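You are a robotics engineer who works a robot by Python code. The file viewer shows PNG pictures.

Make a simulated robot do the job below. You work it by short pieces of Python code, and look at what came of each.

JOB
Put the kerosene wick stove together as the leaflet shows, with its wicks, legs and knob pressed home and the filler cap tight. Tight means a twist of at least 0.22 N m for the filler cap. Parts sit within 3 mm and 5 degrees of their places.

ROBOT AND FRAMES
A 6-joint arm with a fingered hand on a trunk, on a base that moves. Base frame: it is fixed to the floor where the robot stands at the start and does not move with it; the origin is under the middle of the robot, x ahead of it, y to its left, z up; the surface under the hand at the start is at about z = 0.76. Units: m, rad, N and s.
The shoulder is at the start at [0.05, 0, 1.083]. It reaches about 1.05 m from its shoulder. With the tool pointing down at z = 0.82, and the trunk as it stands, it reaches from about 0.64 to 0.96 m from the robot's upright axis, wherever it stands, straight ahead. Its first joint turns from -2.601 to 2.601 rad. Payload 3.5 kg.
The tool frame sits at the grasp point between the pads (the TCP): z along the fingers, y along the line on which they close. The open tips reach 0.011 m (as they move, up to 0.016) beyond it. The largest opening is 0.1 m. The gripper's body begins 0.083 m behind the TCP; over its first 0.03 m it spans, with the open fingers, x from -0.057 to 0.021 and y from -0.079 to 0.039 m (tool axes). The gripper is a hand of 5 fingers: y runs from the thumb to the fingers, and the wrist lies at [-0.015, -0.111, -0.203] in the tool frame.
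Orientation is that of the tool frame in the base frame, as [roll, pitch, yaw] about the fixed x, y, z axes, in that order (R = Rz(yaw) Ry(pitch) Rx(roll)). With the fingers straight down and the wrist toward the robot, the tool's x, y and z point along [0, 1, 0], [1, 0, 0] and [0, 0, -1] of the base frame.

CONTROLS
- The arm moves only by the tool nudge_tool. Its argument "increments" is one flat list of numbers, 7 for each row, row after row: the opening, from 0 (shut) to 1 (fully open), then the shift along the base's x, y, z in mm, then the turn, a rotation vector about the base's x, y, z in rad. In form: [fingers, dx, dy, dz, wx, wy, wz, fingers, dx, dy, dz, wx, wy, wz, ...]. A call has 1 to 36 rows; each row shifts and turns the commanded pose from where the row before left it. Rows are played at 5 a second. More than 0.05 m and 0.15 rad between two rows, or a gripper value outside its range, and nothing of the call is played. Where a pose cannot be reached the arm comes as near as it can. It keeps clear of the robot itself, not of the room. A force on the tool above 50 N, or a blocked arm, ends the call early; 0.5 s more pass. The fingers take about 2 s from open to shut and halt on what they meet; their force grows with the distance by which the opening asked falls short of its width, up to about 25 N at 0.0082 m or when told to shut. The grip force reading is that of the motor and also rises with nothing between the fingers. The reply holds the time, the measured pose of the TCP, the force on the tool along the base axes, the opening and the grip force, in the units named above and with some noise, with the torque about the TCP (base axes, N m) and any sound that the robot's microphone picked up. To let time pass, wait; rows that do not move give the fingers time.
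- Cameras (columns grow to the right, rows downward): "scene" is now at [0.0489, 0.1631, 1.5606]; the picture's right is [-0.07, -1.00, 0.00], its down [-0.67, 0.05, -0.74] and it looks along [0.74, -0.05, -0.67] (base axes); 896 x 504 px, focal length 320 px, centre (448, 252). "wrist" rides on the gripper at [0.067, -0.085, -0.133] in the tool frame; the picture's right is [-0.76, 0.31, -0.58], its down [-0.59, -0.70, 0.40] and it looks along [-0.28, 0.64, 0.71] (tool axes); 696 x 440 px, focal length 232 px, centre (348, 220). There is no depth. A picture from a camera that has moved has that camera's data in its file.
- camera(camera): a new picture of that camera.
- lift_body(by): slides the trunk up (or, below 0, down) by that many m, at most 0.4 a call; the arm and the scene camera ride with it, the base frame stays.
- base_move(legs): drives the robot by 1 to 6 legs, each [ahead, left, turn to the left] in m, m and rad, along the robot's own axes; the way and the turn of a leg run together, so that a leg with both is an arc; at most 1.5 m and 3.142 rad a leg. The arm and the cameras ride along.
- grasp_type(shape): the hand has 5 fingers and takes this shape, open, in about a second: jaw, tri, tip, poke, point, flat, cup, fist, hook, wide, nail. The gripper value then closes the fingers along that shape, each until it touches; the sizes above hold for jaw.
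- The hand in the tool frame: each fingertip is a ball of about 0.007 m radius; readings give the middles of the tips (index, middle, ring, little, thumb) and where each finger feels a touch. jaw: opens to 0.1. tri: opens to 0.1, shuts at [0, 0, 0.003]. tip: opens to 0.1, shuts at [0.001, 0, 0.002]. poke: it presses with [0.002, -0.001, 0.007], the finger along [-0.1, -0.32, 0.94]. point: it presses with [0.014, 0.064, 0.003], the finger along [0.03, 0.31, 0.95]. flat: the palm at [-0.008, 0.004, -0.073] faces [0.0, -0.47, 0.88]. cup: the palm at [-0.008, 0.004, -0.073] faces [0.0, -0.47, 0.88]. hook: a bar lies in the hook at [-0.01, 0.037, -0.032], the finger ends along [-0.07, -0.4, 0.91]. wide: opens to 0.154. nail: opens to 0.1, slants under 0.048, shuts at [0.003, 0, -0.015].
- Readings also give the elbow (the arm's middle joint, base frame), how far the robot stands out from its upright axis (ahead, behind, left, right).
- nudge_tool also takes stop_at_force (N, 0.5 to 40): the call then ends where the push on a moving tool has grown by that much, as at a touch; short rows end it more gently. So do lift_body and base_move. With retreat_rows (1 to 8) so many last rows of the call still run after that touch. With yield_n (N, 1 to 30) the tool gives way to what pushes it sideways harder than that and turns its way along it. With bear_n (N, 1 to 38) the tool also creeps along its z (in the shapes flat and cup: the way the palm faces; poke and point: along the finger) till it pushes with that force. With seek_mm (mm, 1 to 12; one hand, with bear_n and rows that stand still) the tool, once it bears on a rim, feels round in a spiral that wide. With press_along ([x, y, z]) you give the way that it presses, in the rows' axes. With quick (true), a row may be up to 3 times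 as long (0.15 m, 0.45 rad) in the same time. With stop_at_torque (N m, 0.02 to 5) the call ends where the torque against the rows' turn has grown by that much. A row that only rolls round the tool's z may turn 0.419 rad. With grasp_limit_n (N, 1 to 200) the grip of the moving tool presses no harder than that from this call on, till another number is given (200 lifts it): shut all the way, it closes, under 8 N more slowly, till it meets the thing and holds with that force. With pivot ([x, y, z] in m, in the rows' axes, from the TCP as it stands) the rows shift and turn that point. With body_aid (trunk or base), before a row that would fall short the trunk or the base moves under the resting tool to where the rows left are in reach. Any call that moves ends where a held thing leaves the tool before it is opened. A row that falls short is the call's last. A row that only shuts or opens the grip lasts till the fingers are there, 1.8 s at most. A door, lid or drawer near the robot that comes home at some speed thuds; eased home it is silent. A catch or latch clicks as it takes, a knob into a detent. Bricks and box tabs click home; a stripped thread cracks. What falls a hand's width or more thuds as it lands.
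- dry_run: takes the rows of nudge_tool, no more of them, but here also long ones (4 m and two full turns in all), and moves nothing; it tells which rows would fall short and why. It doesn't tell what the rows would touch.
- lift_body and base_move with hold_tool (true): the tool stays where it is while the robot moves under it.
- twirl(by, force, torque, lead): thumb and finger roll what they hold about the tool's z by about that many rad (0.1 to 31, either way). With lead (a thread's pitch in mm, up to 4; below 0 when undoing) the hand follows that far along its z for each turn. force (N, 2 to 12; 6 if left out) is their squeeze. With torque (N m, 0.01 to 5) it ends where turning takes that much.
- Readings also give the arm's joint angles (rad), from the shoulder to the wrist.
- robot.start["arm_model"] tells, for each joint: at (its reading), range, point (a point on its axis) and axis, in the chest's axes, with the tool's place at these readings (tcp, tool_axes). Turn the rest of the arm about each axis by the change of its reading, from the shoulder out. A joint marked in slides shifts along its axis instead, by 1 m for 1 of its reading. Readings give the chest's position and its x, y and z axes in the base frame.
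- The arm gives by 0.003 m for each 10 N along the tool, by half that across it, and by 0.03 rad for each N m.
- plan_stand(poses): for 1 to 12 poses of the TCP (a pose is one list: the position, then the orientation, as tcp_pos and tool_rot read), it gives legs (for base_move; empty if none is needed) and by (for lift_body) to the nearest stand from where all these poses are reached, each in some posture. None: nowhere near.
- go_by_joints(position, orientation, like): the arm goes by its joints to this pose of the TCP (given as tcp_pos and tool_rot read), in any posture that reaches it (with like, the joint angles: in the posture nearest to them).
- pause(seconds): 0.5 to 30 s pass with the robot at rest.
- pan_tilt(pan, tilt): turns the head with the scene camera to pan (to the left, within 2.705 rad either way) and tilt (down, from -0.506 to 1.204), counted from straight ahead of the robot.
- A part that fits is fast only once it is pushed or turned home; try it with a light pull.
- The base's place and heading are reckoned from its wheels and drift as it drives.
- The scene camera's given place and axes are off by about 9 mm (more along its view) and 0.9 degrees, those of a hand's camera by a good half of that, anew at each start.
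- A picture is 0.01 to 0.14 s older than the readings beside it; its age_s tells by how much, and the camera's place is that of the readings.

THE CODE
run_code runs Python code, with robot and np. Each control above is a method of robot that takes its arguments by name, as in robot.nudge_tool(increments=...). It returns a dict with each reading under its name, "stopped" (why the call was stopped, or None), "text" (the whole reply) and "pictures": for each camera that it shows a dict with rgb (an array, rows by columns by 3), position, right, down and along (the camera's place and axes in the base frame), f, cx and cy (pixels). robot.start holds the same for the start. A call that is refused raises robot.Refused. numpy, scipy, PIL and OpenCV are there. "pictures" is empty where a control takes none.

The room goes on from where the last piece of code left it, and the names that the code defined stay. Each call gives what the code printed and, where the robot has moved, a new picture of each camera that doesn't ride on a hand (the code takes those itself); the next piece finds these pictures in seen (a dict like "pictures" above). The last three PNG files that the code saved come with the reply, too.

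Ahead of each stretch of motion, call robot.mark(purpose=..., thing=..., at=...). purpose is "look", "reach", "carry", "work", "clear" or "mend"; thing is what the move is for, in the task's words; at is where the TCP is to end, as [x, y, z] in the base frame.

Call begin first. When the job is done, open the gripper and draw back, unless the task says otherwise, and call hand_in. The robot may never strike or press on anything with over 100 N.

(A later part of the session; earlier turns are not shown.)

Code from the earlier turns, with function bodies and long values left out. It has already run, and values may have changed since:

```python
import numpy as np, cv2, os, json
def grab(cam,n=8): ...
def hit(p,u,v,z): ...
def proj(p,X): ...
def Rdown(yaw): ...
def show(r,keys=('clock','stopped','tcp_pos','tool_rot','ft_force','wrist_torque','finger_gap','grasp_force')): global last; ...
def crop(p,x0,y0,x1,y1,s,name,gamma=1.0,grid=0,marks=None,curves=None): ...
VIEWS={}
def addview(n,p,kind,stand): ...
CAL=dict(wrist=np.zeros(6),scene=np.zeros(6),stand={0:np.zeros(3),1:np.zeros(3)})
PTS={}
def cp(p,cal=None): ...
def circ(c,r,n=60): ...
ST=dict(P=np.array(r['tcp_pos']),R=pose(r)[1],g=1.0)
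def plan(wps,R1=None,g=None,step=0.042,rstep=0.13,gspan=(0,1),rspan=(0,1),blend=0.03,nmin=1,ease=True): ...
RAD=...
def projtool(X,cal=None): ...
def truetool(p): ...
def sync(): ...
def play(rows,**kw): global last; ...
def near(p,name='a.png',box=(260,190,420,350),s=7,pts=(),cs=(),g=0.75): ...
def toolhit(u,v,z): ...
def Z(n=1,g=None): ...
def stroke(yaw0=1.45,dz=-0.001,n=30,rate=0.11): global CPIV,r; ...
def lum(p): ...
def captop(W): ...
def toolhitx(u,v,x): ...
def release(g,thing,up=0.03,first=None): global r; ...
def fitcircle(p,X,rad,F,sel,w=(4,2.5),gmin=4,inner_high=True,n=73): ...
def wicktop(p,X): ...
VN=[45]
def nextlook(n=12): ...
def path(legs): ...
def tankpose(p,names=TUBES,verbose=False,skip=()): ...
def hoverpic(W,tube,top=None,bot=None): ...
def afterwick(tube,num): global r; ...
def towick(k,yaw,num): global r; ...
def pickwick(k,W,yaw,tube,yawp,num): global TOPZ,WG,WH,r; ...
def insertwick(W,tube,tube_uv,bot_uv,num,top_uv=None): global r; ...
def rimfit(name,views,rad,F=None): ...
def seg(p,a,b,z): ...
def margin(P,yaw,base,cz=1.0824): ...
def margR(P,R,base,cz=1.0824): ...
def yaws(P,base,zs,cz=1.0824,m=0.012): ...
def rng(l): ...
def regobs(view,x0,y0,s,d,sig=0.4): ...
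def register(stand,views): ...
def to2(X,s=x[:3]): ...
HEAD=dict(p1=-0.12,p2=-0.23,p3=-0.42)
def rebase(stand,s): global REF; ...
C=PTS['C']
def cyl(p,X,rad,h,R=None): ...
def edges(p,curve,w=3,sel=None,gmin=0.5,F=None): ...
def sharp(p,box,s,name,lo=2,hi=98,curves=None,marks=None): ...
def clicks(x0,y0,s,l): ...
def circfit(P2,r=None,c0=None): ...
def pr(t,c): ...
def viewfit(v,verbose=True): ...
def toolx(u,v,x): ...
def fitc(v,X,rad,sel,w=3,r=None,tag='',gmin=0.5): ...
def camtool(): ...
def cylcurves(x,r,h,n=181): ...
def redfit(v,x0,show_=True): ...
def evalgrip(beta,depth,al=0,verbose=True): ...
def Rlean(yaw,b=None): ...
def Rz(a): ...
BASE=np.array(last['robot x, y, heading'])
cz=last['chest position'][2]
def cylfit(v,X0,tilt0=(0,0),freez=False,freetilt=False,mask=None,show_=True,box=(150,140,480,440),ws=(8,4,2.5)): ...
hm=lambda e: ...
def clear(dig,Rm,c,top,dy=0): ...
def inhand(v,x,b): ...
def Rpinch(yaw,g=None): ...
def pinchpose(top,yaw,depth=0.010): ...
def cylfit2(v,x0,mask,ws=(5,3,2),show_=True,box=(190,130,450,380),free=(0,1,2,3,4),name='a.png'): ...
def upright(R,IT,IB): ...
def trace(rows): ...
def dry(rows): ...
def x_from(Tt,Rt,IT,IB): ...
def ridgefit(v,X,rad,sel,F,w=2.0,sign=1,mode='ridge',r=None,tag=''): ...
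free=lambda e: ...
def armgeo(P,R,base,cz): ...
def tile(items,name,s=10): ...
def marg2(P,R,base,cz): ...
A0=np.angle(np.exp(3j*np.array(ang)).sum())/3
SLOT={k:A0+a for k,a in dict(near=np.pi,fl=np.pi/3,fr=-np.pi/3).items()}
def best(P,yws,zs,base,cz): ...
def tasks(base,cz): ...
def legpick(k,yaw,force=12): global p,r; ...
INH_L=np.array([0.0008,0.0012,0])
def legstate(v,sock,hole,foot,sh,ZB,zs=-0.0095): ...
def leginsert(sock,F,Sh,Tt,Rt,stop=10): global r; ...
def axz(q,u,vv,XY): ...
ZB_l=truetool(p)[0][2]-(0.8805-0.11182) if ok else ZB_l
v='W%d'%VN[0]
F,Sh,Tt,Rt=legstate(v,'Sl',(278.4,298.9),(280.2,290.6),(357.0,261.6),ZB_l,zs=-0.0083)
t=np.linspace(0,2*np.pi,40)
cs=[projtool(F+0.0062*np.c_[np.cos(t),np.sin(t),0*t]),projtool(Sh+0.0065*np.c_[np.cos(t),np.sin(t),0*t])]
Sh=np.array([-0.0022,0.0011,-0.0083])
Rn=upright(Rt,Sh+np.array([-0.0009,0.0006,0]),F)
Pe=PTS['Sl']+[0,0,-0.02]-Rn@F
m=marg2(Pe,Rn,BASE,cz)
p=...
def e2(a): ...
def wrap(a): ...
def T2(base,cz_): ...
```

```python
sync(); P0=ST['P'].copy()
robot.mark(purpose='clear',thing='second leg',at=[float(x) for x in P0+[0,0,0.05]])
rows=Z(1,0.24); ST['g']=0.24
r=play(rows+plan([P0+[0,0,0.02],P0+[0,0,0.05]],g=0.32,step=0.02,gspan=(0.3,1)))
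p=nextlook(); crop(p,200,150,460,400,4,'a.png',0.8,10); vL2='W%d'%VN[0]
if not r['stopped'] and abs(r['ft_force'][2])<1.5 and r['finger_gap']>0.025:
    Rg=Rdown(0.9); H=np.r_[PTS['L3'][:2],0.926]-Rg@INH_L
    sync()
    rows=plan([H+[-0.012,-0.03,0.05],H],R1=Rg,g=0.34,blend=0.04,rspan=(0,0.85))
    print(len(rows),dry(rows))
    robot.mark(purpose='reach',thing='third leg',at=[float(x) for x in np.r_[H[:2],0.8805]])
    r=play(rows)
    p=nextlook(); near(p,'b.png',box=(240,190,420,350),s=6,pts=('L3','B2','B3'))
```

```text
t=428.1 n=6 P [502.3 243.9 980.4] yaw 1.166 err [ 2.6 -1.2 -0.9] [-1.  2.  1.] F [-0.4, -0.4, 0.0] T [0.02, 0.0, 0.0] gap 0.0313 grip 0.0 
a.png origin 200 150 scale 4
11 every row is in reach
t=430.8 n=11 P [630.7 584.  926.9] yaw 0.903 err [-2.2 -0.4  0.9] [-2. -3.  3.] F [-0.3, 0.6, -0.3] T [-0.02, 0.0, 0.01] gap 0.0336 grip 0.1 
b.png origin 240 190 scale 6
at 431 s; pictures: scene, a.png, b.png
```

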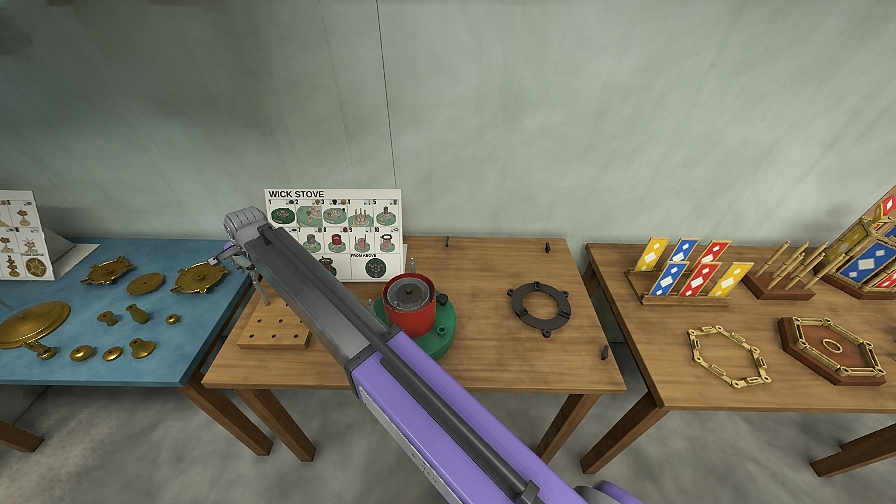

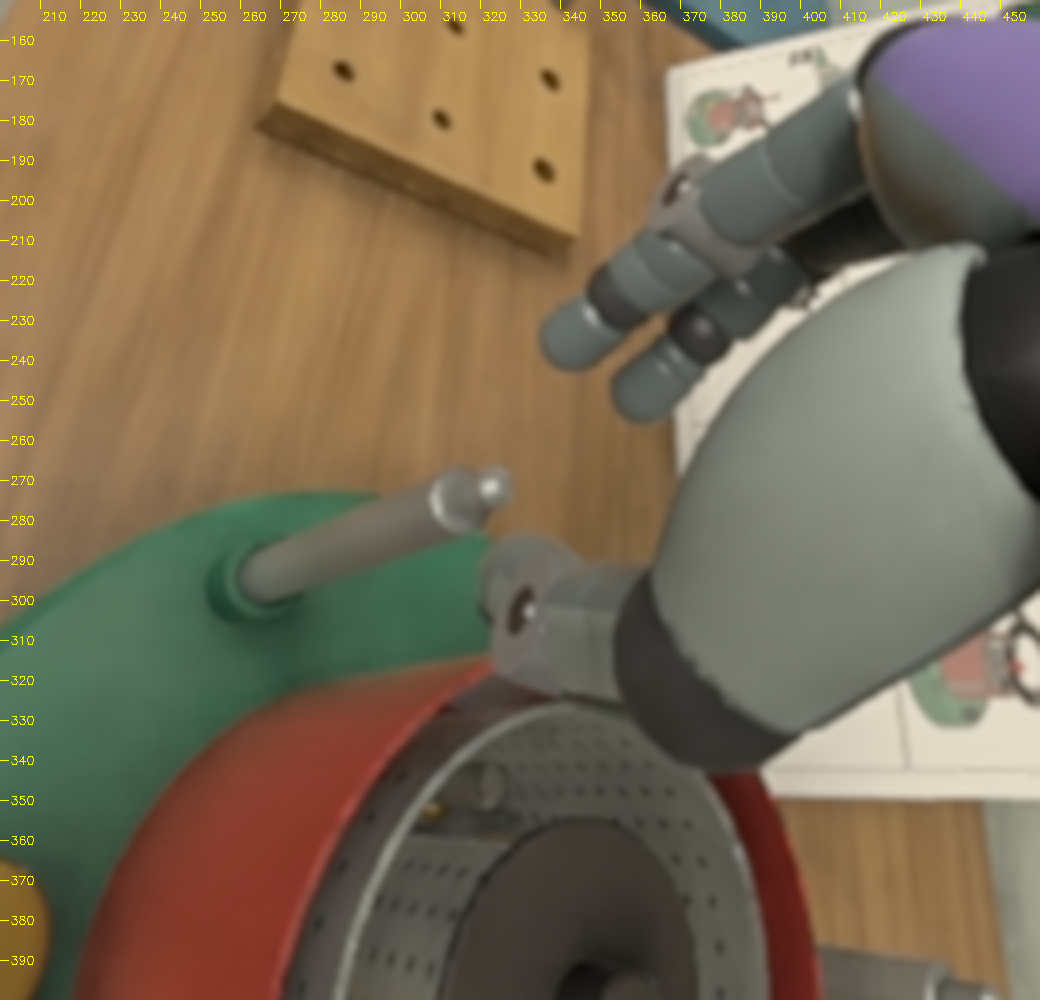

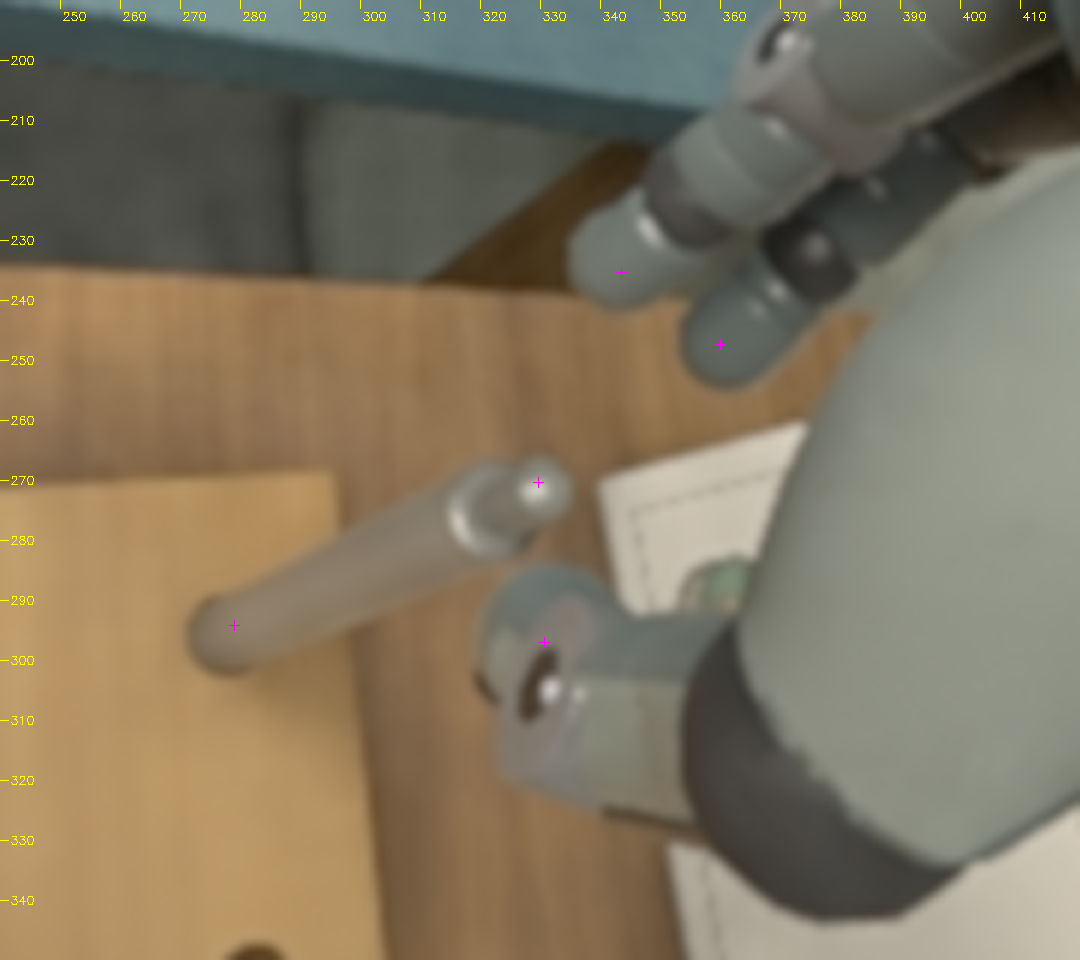

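```python
q=cp(p); X=hit(q,329.7,271.2,0.9031); print((X-PTS['L3'])*1000); PTS['L3']=X
qq=cp(VIEWS[vL2]); print('leg2 shoulder',axz(qq,200+462/4,150+500/4,PTS['Sl']),'pin',axz(qq,200+494/4,150+485/4,PTS['Sl']))
ok=legpick('L3',0.9)
ZB_l=truetool(p)[0][2]-(0.8805-0.11182) if ok else ZB_l
print(ZB_l, r['touch'])
near(p,'b.png',box=(260,210,400,330),s=7,pts=('L3','B3'))
ps=grab('scene',16); addview('SH',ps,'scene',2); crop(ps,490,230,630,380,8,'a.png',0.7,10);
```

```text
[-0.21377218 -0.67657739  0.0436975 ]
leg2 shoulder (np.float64(0.9407715876241853), np.float64(0.0003147321470846236)) pin (np.float64(0.952889748615918), np.float64(0.0001895307929268385))
t=432.2 n=5 P [633.  584.3 878.8] yaw 0.893 err [ 0.2  0.6 -1.7] [ 7. -1. -7.] F [0.1, 0.2, -0.2] T [-0.02, 0.0, 0.03] gap 0.0336 grip 0.1 
miss [ 0.2  0.6 -1.7]
t=434.6 n=4 P [632.9 584.3 878.6] yaw 0.894 err [ 0.2  0.6 -1.9] [ 6. -2. -6.] F [0.8, -0.4, 0.8] T [0.0, -0.01, 0.0] gap 0.0062 grip 9.6 
     mean force : [0.06, -0.2, 0.0]
     touch : [[0.0048, 0.0071, 0.0033], [-0.0051, 0.0066, 0.0041], None, None, [0.0, -0.0046, 0.0034]]
[[0.0077, 0.0116, 0.0025], [-0.0089, 0.0101, 0.0031], [-0.0239, -0.0189, -0.0486], [-0.0315, -0.0168, -0.058], [0.0016, -0.01, 0.0021]]
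0.10995728104450275 [[0.0048, 0.0071, 0.0033], [-0.0051, 0.0066, 0.0041], None, None, [0.0, -0.0046, 0.0034]]
b.png origin 260 210 scale 7
a.png origin 490 230 scale 8
at 435 s; pictures: scene, b.png, a.png
```

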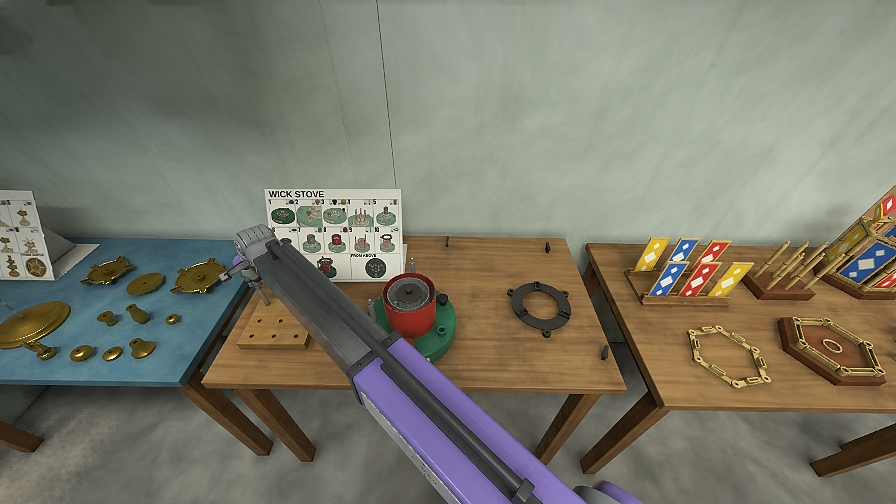

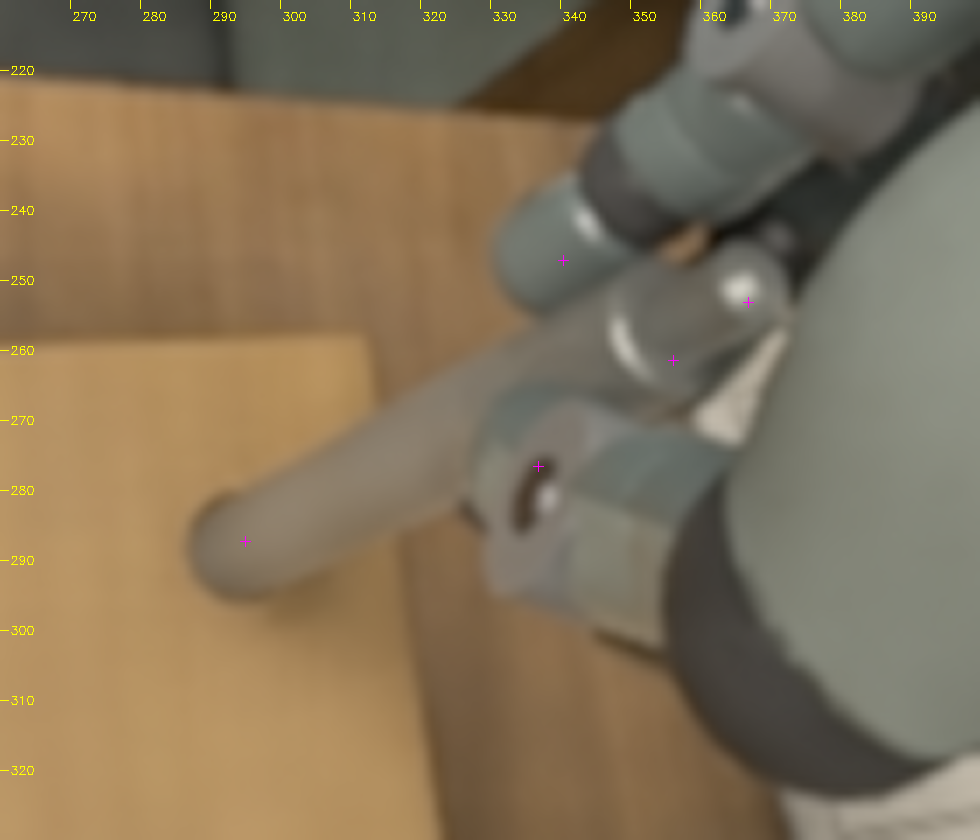

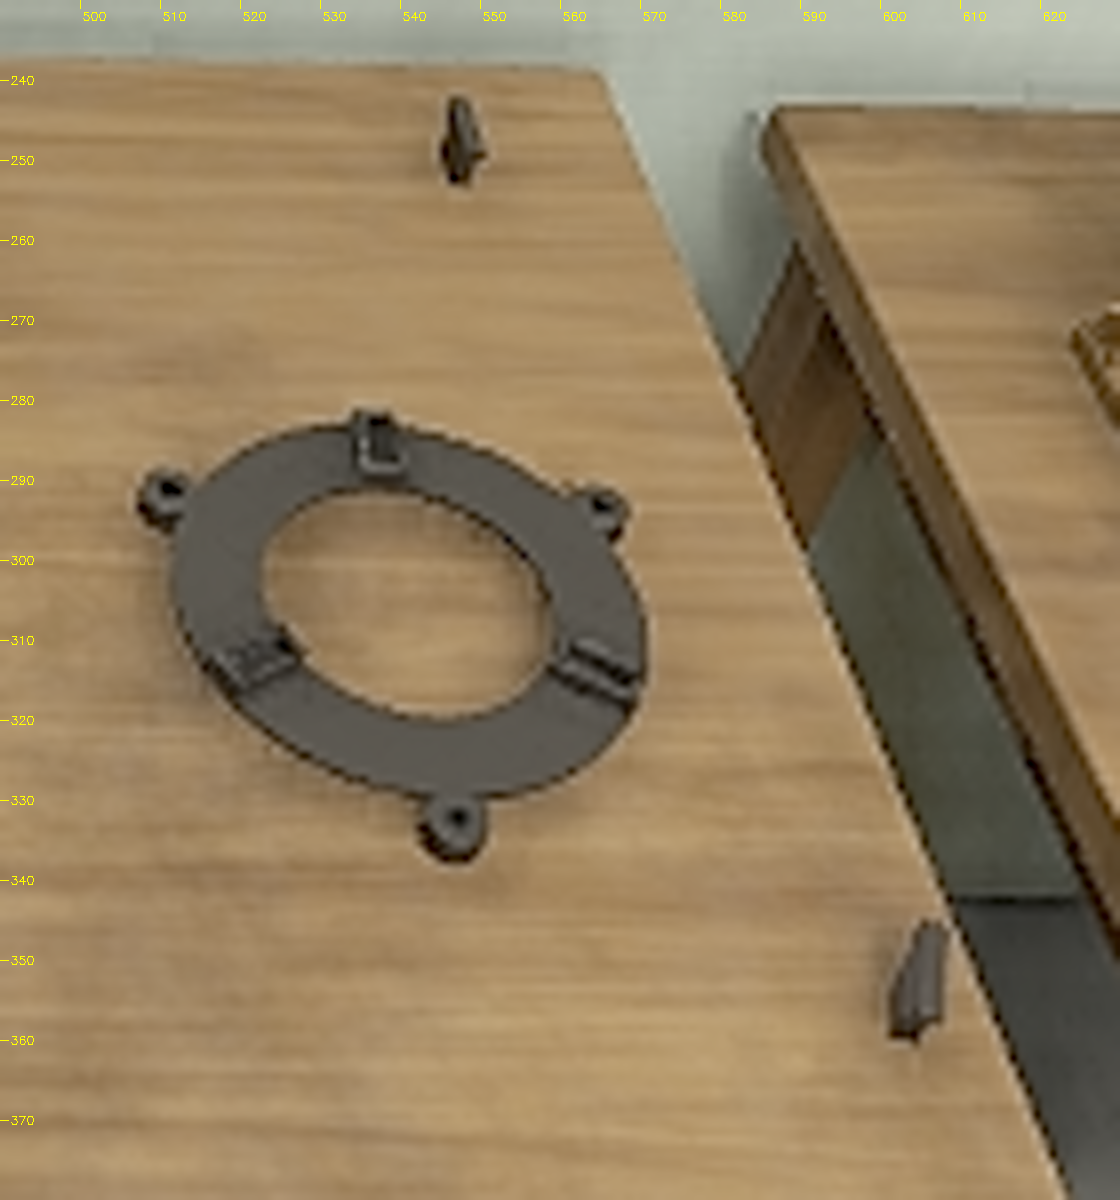

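```python
E=np.array([-0.10,-0.27]); d=E-BASE[:2]
sync(); P0=ST['P'].copy(); Rg=Rdown(0.3); H=np.r_[PTS['Sr'][:2]-d+[0.0,0.0],1.088]
robot.mark(purpose='carry',thing='third leg',at=[float(x) for x in np.r_[PTS['Sr'][:2],0.929]])
rows=path([([P0+[0,0,0.03]],dict(step=0.012,ease=False)),([P0+[0,0,0.09],H+[0.025,0.10,0.0],H],dict(R1=Rg,blend=0.06,rspan=(0.15,0.9)))])
t=dry(rows); print(H,t)
if 'every row' in t:
    r=play(rows); print(r['fingertips'],r.get('touch'))
    p=nextlook(); crop(p,0,0,696,440,2,'a.png',0.8,50); vpre='W%d'%VN[0]
    if not r['stopped'] and r['grasp_force']>5:
        h=BASE[2]; r=robot.base_move(legs=[[float(d[0]*np.cos(h)+d[1]*np.sin(h)),float(-d[0]*np.sin(h)+d[1]*np.cos(h)),0.0]]); show(r); print(r['robot x, y, heading'],r['chest position'])
        STAND=3; CAL['stand'][3]=np.zeros(3)
        p=nextlook(); crop(p,0,0,696,440,2,'b.png',0.8,50); print(VN,p['stand'])
        ps=grab('scene',16); addview('SI',ps,'scene',3)
```

```text
[0.54714439 0.27661688 1.088     ] every row is in reach
t=438.1 n=15 P [ 547.3  278.6 1086.5] yaw 0.303 err [ 0.2  2.  -1.5] [-3.  3.  3.] F [-0.2, 0.1, -1.8] T [-0.01, 0.02, 0.04] gap 0.0057 grip 11.8 
     touch : [[0.0042, 0.0069, 0.0023], [-0.0056, 0.0069, 0.0042], None, None, [-0.0013, -0.0055, 0.0025]]
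[[0.0082, 0.0102, 0.003], [-0.0082, 0.0096, 0.0029], [-0.0227, -0.0189, -0.0548], [-0.0317, -0.0169, -0.0631], [-0.0003, -0.01, 0.0022]] [[0.0042, 0.0069, 0.0023], [-0.0056, 0.0069, 0.0042], None, None, [-0.0013, -0.0055, 0.0025]]
a.png origin 0 0 scale 2
clock=440.1 | stopped=None | tcp_pos=[0.4884, 0.0761, 1.086] | tool_rot=[-3.135, 0.003, 1.878] | ft_force=[-0.1, 0.0, -1.1] | wrist_torque=[-0.01, 0.0, 0.0] | finger_gap=0.004 | grasp_force=10.4
   touch : [[0.0053, 0.0069, 0.0028], [-0.0055, 0.0066, 0.005], None, None, [-0.0013, -0.0049, 0.0034]]
[-0.1006, -0.2719, 0.028] [-0.102, -0.2721, 1.0829]
b.png origin 0 0 scale 2
[146] 3
at 440 s; pictures: scene, a.png, b.png
```

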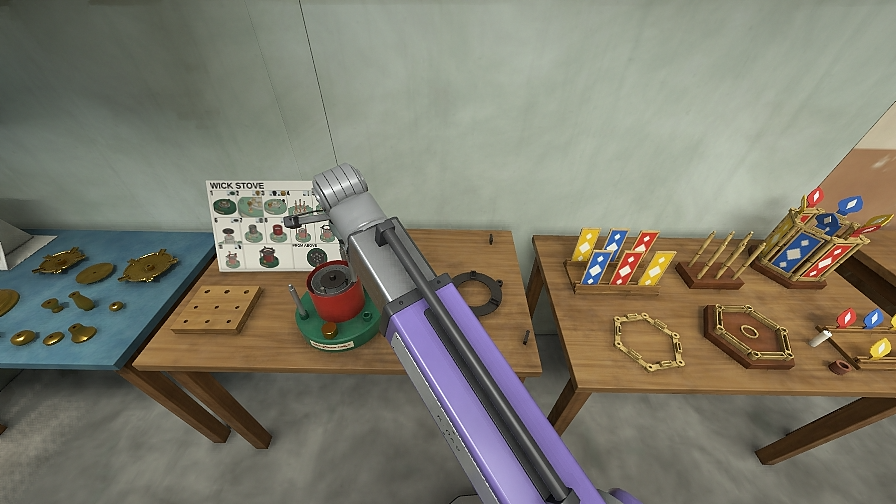

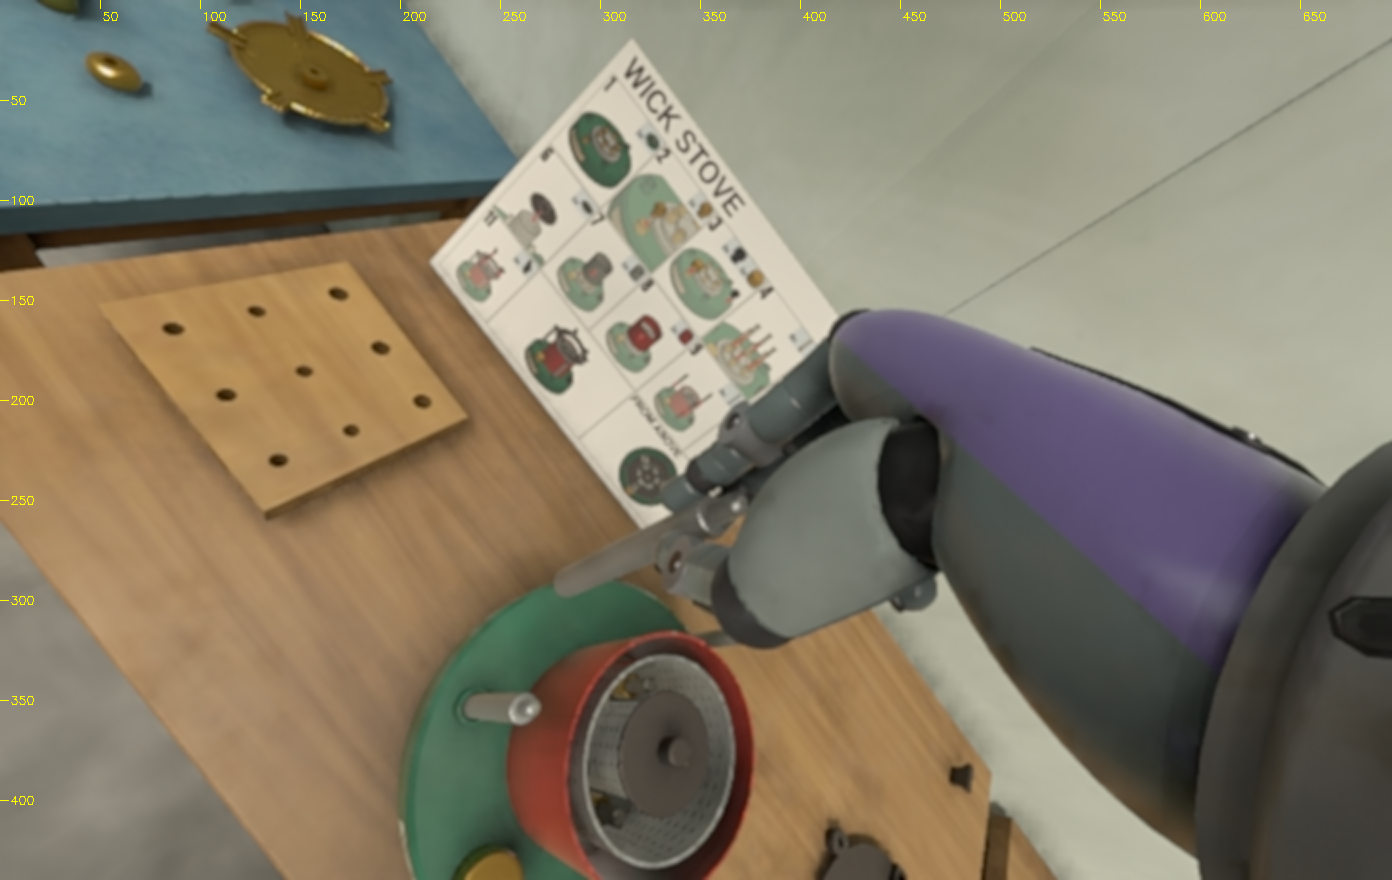

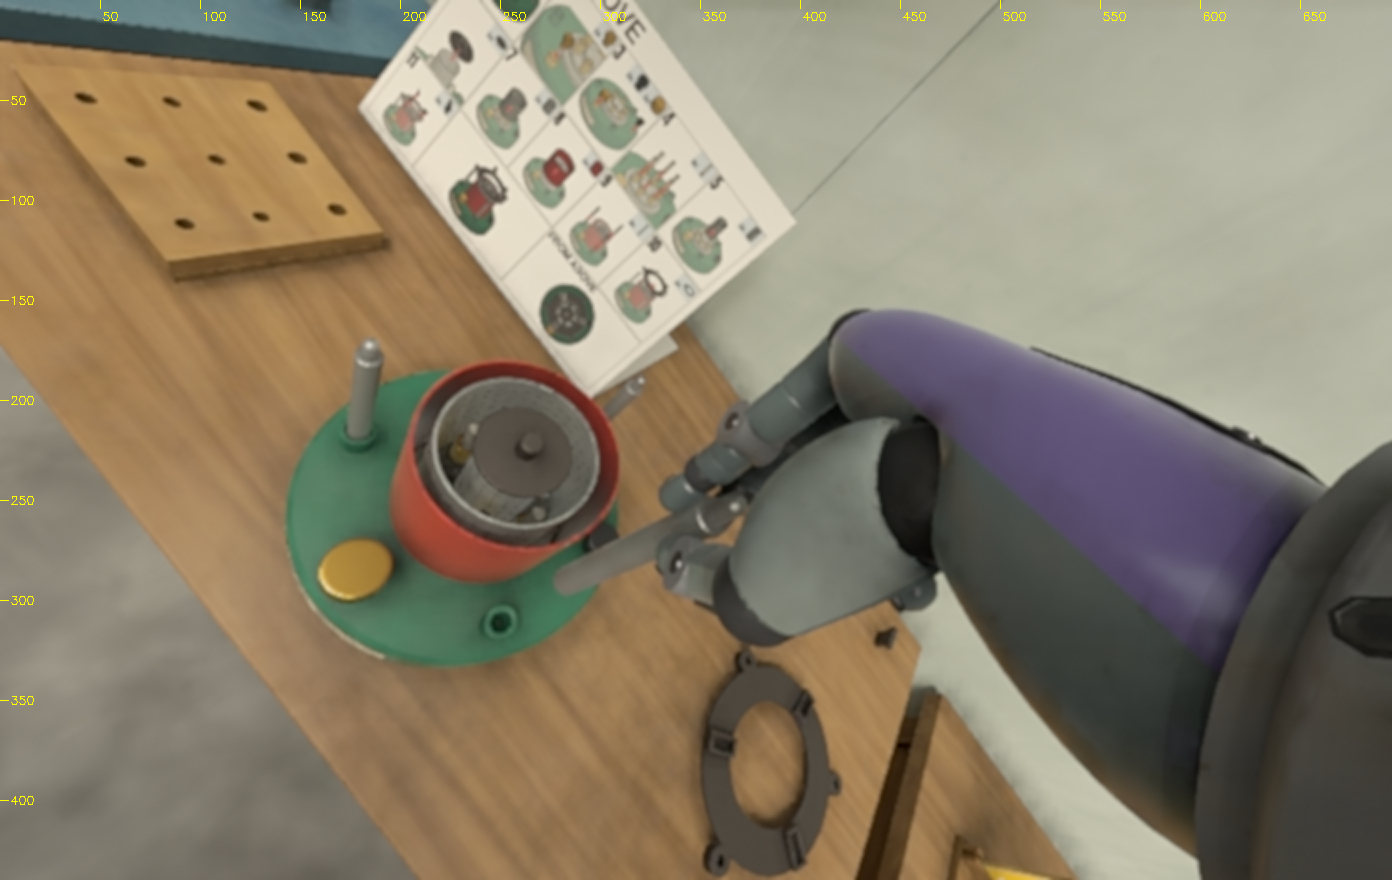

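```python
v='W146'; p=VIEWS[v]; q=cp(p)
PTS['pinf']=np.r_[PTS['Sf'][:2],0.954]; PTS['pinl']=np.r_[PTS['Sl'][:2],0.954]; PTS['pinr']=np.r_[PTS['Sr'][:2],0.954]
print(RAD)
names=['Sr','Sl','captop','pinf','pinl','eye1','eye2','eye3','p1','lbr','ltr','lbl','Rfr','Rnr','B1','B2','B3']
print({k:proj(q,PTS[k]).round(1).tolist() for k in names})
sharp(p,(135,160,335,340),6,'a.png',0.5,99.5,marks=[proj(q,PTS[k]) for k in names])
sharp(p,(335,300,475,440),8,'b.png',0.5,99.5,marks=[proj(q,PTS[k]) for k in names])
sharp(p,(20,20,220,150),6,'c.png',0.5,99.5,marks=[proj(q,PTS[k]) for k in names]);
```

```text
{'neck': 0.0133, 'strainer': 0.012, 'cap': 0.0192, 'inner': 0.025, 'outer': 0.052, 'red': 0.065, 'boss': 0.022, 'Tnl': 0.0083, 'Tnr': 0.0083, 'Tr': 0.0083, 'Tfr': 0.0083, 'Tfl': 0.0083, 'Tl': 0.0083, 'Sl': 0.0115, 'Sr': 0.0115, 'Sf': 0.0115, 'str2': 0.012, 'str3': 0.012, 'str4': 0.012, 'knob': 0.0148, 'disc': 0.034, 'disck': 0.008, 'strtop': 0.012, 'knob2': 0.0148, 'cap2': 0.019, 'w1': 0.005, 'w2': 0.005, 'w3': 0.005, 'w4': 0.005, 'w5': 0.005, 'w6': 0.005, 'kTfl': 0.005, 'kTfr': 0.005, 'kTl': 0.005, 'kTr': 0.005, 'kTnl': 0.005, 'kTnr': 0.005}
{'Sr': [252.2, 309.0], 'Sl': [181.6, 213.7], 'captop': [180.8, 281.8], 'pinf': [322.5, 188.5], 'pinl': [188.1, 170.3], 'eye1': [374.6, 329.0], 'eye2': [418.0, 390.9], 'eye3': [360.8, 428.9], 'p1': [445.9, 318.1], 'lbr': [294.9, 199.0], 'ltr': [399.9, 111.1], 'lbl': [180.0, 53.4], 'Rfr': [193.7, 114.5], 'Rnr': [86.7, 129.1], 'B1': [170.9, 103.5], 'B2': [151.2, 78.0], 'B3': [131.5, 52.1]}
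a.png origin 135 160 scale 6
b.png origin 335 300 scale 8
c.png origin 20 20 scale 6
at 440 s; pictures: a.png, b.png, c.png
```

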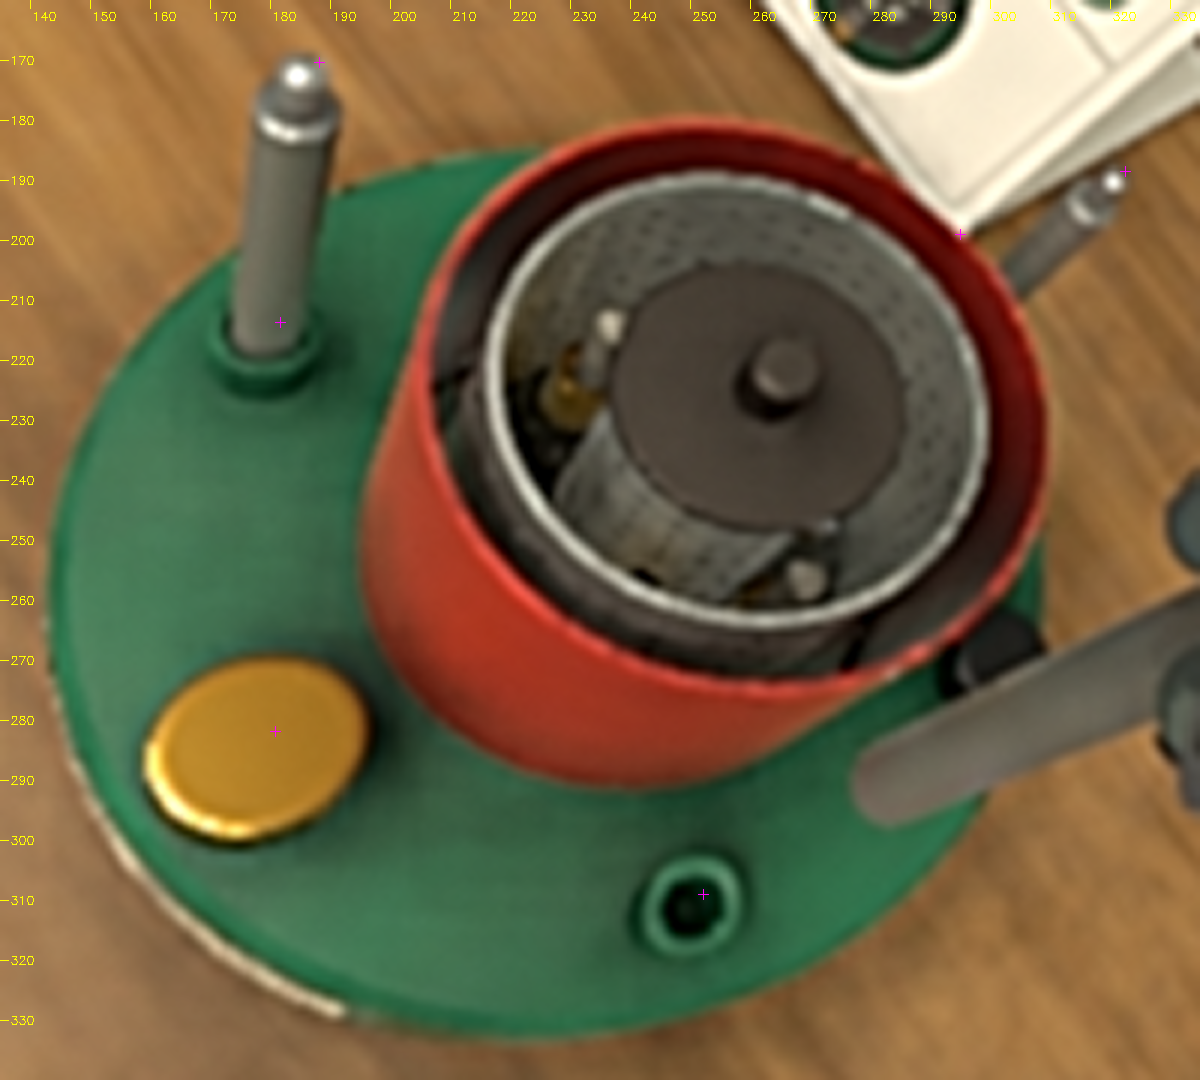

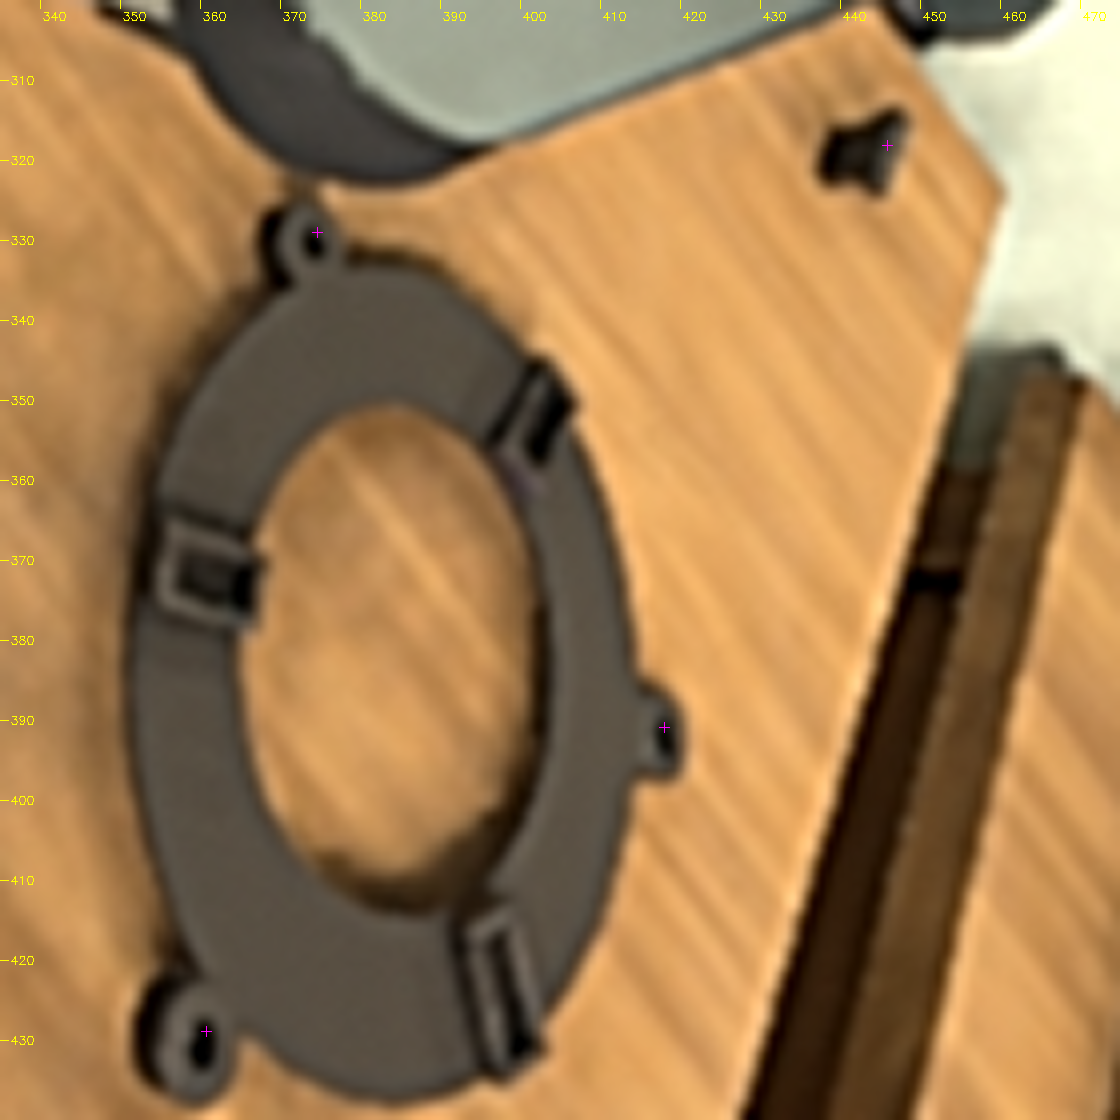

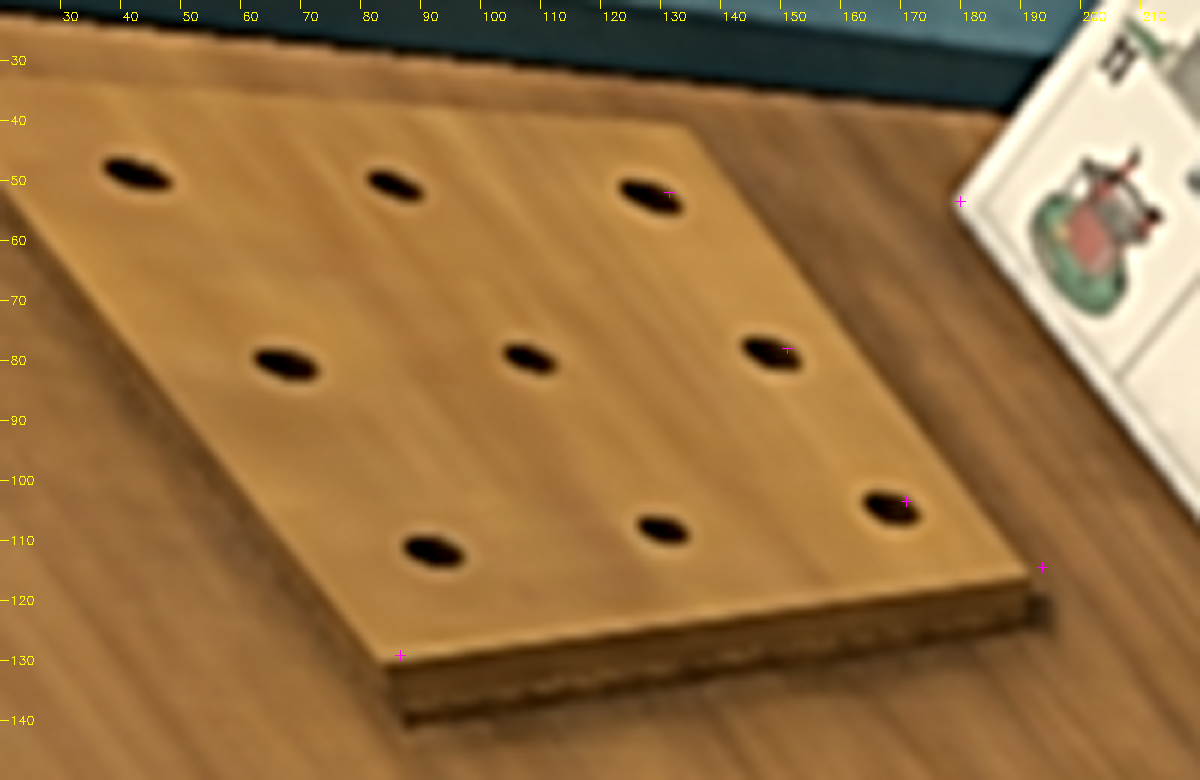

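```python
regobs(v,135,160,6,{'Sr':(692,905),'captop':(259,745),'pinl':(298,75),'pinf':(1113,181)},0.4)
regobs(v,335,300,8,{'eye1':(311,241),'eye2':(662,737),'eye3':(197,1043)},0.5)
regobs(v,20,20,6,{'B1':(891,509),'B2':(772,353),'B3':(651,197),'Rfr':(1032,575),'Rnr':(384,664)},0.5)
ps=VIEWS['SI']; qs=cp(ps)
nm=['Sl','captop','pinl','eye2','p1','p3','ltl','lbl','Rfr','Rnr','Rnl','B1','B2','B3']
sharp(ps,(160,260,390,360),6,'a.png',0.5,99.5,marks=[proj(qs,PTS[k]) for k in nm])
sharp(ps,(440,225,550,355),8,'b.png',0.5,99.5,marks=[proj(qs,PTS[k]) for k in nm]);
x=register(3,[v])
```

```text
a.png origin 160 260 scale 6
b.png origin 440 225 scale 8
stand [ 3.1  1.3 -2.3] sd [1.  1.2 1.9]
W146 off [ 0.   0.   1.3  0.9 -0.1 -0. ] {'Sr': [-0.2, 0.4], 'captop': [0.0, 0.1], 'pinl': [0.1, -0.1], 'pinf': [0.3, -0.3], 'eye1': [-0.1, -0.0], 'eye2': [-0.3, -0.2], 'eye3': [0.3, 0.2], 'B1': [0.1, -0.3], 'B2': [0.1, 0.2], 'B3': [0.4, 0.1], 'Rfr': [-0.4, -0.3], 'Rnr': [-0.4, -0.0]}
at 440 s; pictures: a.png, b.png
```

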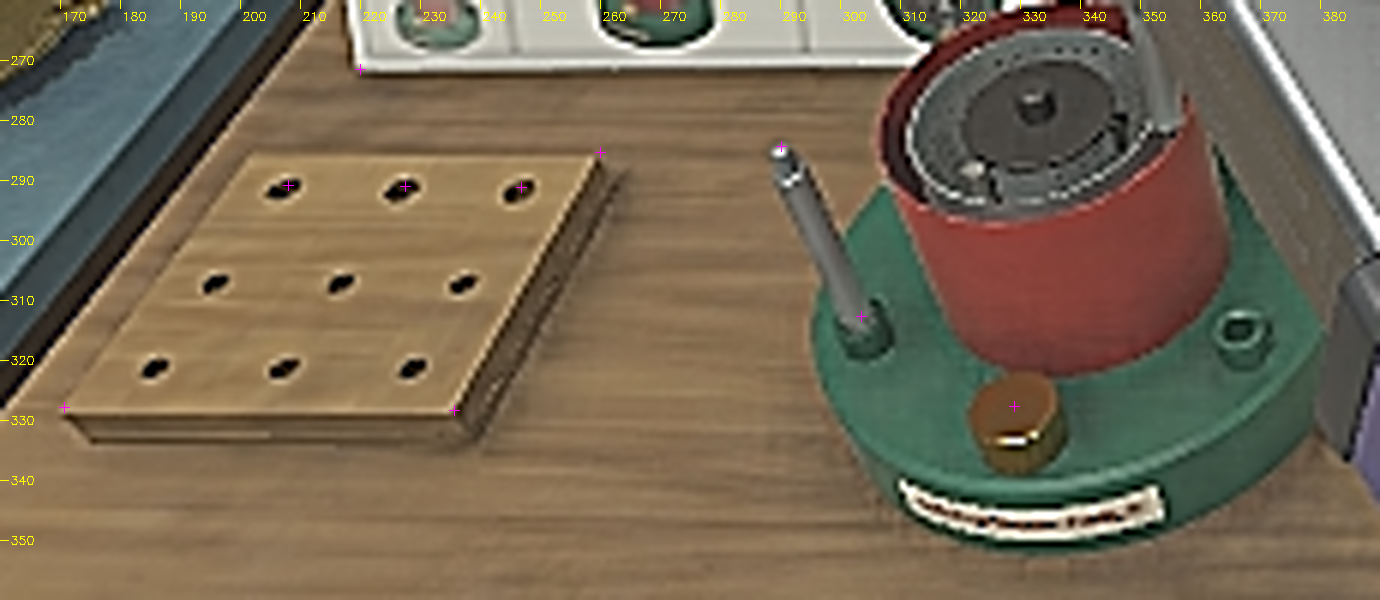

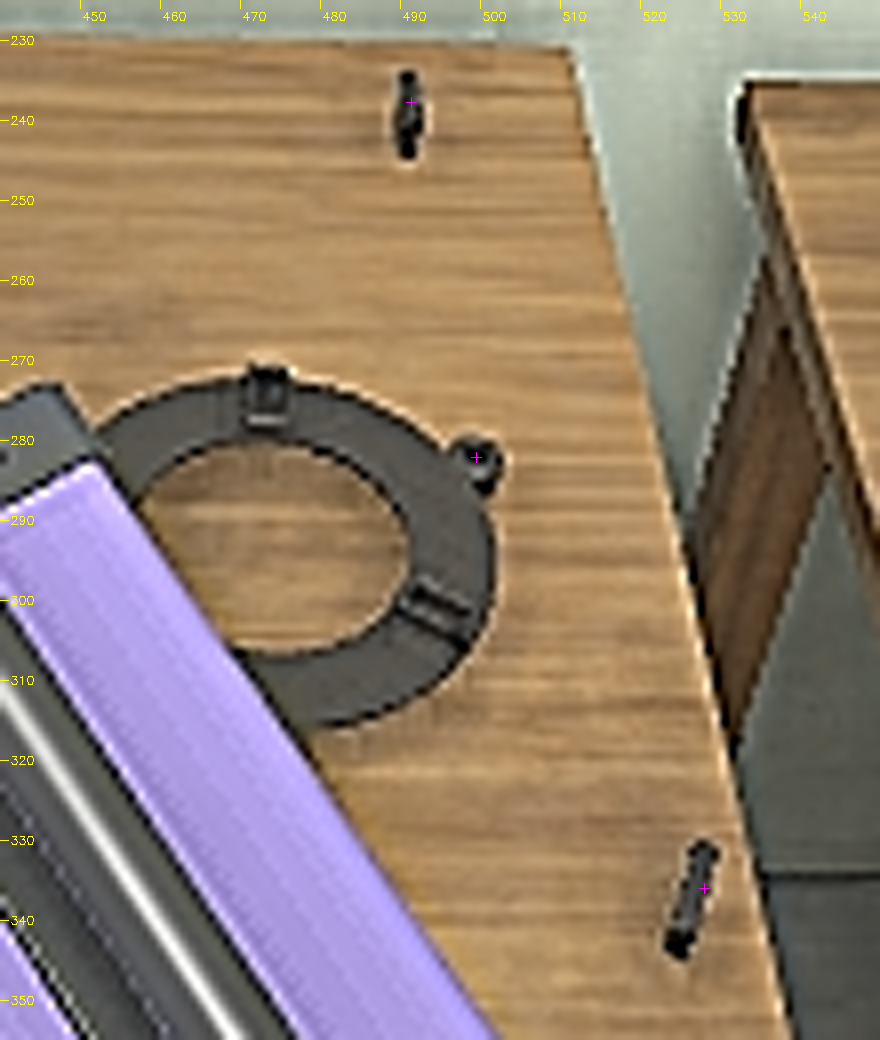

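```python
regobs('SI',160,260,6,{'B1':(518,190),'B2':(401,189),'B3':(284,188),'Rfr':(600,157),'Rnr':(455,413),'Rnl':(62,411),'Sr':(1240,329),'captop':(1012,409),'pinl':(779,151)},0.35)
regobs('SI',440,225,8,{'eye2':(476,457)},0.4)
x=register(3,[v,'SI']); rebase(3,x[:3]); VIEWS[v]['off']=x[3:9]; VIEWS['SI']['off']=x[9:15]
C=PTS['C']; BASE=np.array(r['robot x, y, heading']); cz=r['chest position'][2]
A0=A0-x[2]; SLOT={k:a-x[2] for k,a in SLOT.items()}; print(C,A0,SLOT,PTS['Sr'])
F0=toolhit(135+893/6,160+785/6,ZB_l); print('foot in hand',F0*1000)
sync(); H=PTS['Sr']+[0,0,0.012]-ST['R']@F0
rows=plan([H+[0,0,0.05],H],step=0.03); print(dry(rows))
r=play(rows); print(r['fingertips'])
p=nextlook(); v='W%d'%VN[0]; q=cp(p); print(v,proj(q,PTS['Sr']))
sharp(p,(255,230,385,325),9,'b.png',marks=[proj(q,PTS['Sr'])])
crop(p,0,0,696,440,2,'a.png',0.8,50);
```

```text
stand [ 2.8  1.  -1.9] sd [0.9 1.  1.4]
W146 off [ 0.3  0.1  1.2  1.  -0.4 -0.4] {'Sr': [-0.2, 0.4], 'captop': [0.0, 0.0], 'pinl': [0.2, -0.1], 'pinf': [0.3, -0.4], 'eye1': [-0.1, -0.0], 'eye2': [-0.3, -0.2], 'eye3': [0.3, 0.2], 'B1': [0.1, -0.3], 'B2': [0.1, 0.2], 'B3': [0.4, 0.1], 'Rfr': [-0.4, -0.3], 'Rnr': [-0.4, -0.0]}
SI off [-0.2 -0.1  0.1  0.2  1.   0.4] {'B1': [0.2, -0.0], 'B2': [0.3, 0.1], 'B3': [0.2, 0.0], 'Rfr': [-0.3, -0.4], 'Rnr': [-0.5, 0.2], 'Rnl': [-0.3, 0.2], 'Sr': [-0.2, 0.0], 'captop': [0.3, 0.0], 'pinl': [0.1, -0.2], 'eye2': [0.1, 0.1]}
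[0.54353499 0.15564453 0.8225    ] -0.06586057201837114 {'near': np.float64(3.075732081571422), 'fl': np.float64(0.9813369791782265), 'fr': np.float64(-1.1130581232149688)} [0.48782855 0.07248893 0.83862139]
foot in hand [  2.32463886   0.80034651 109.95728104]
every row is in reach
t=441.6 n=6 P [488.7  70.5 961.2] yaw 0.306 err [ 0.4 -0.1  0.6] [ 1. -1. -1.] F [-0.2, -0.5, -0.5] T [-0.03, 0.0, 0.01] gap 0.0041 grip 8.1 
     touch : [[0.0046, 0.0064, 0.0035], [-0.0056, 0.0063, 0.0037], None, None, [-0.0005, -0.0057, 0.0027]]
[[0.0094, 0.0105, 0.0025], [-0.0102, 0.0096, 0.0043], [-0.0227, -0.0189, -0.0548], [-0.0317, -0.0169, -0.0631], [0.0001, -0.0099, 0.003]]
W147 [279.06435073 293.29573363]
b.png origin 255 230 scale 9
a.png origin 0 0 scale 2
at 442 s; pictures: scene, b.png, a.png
```

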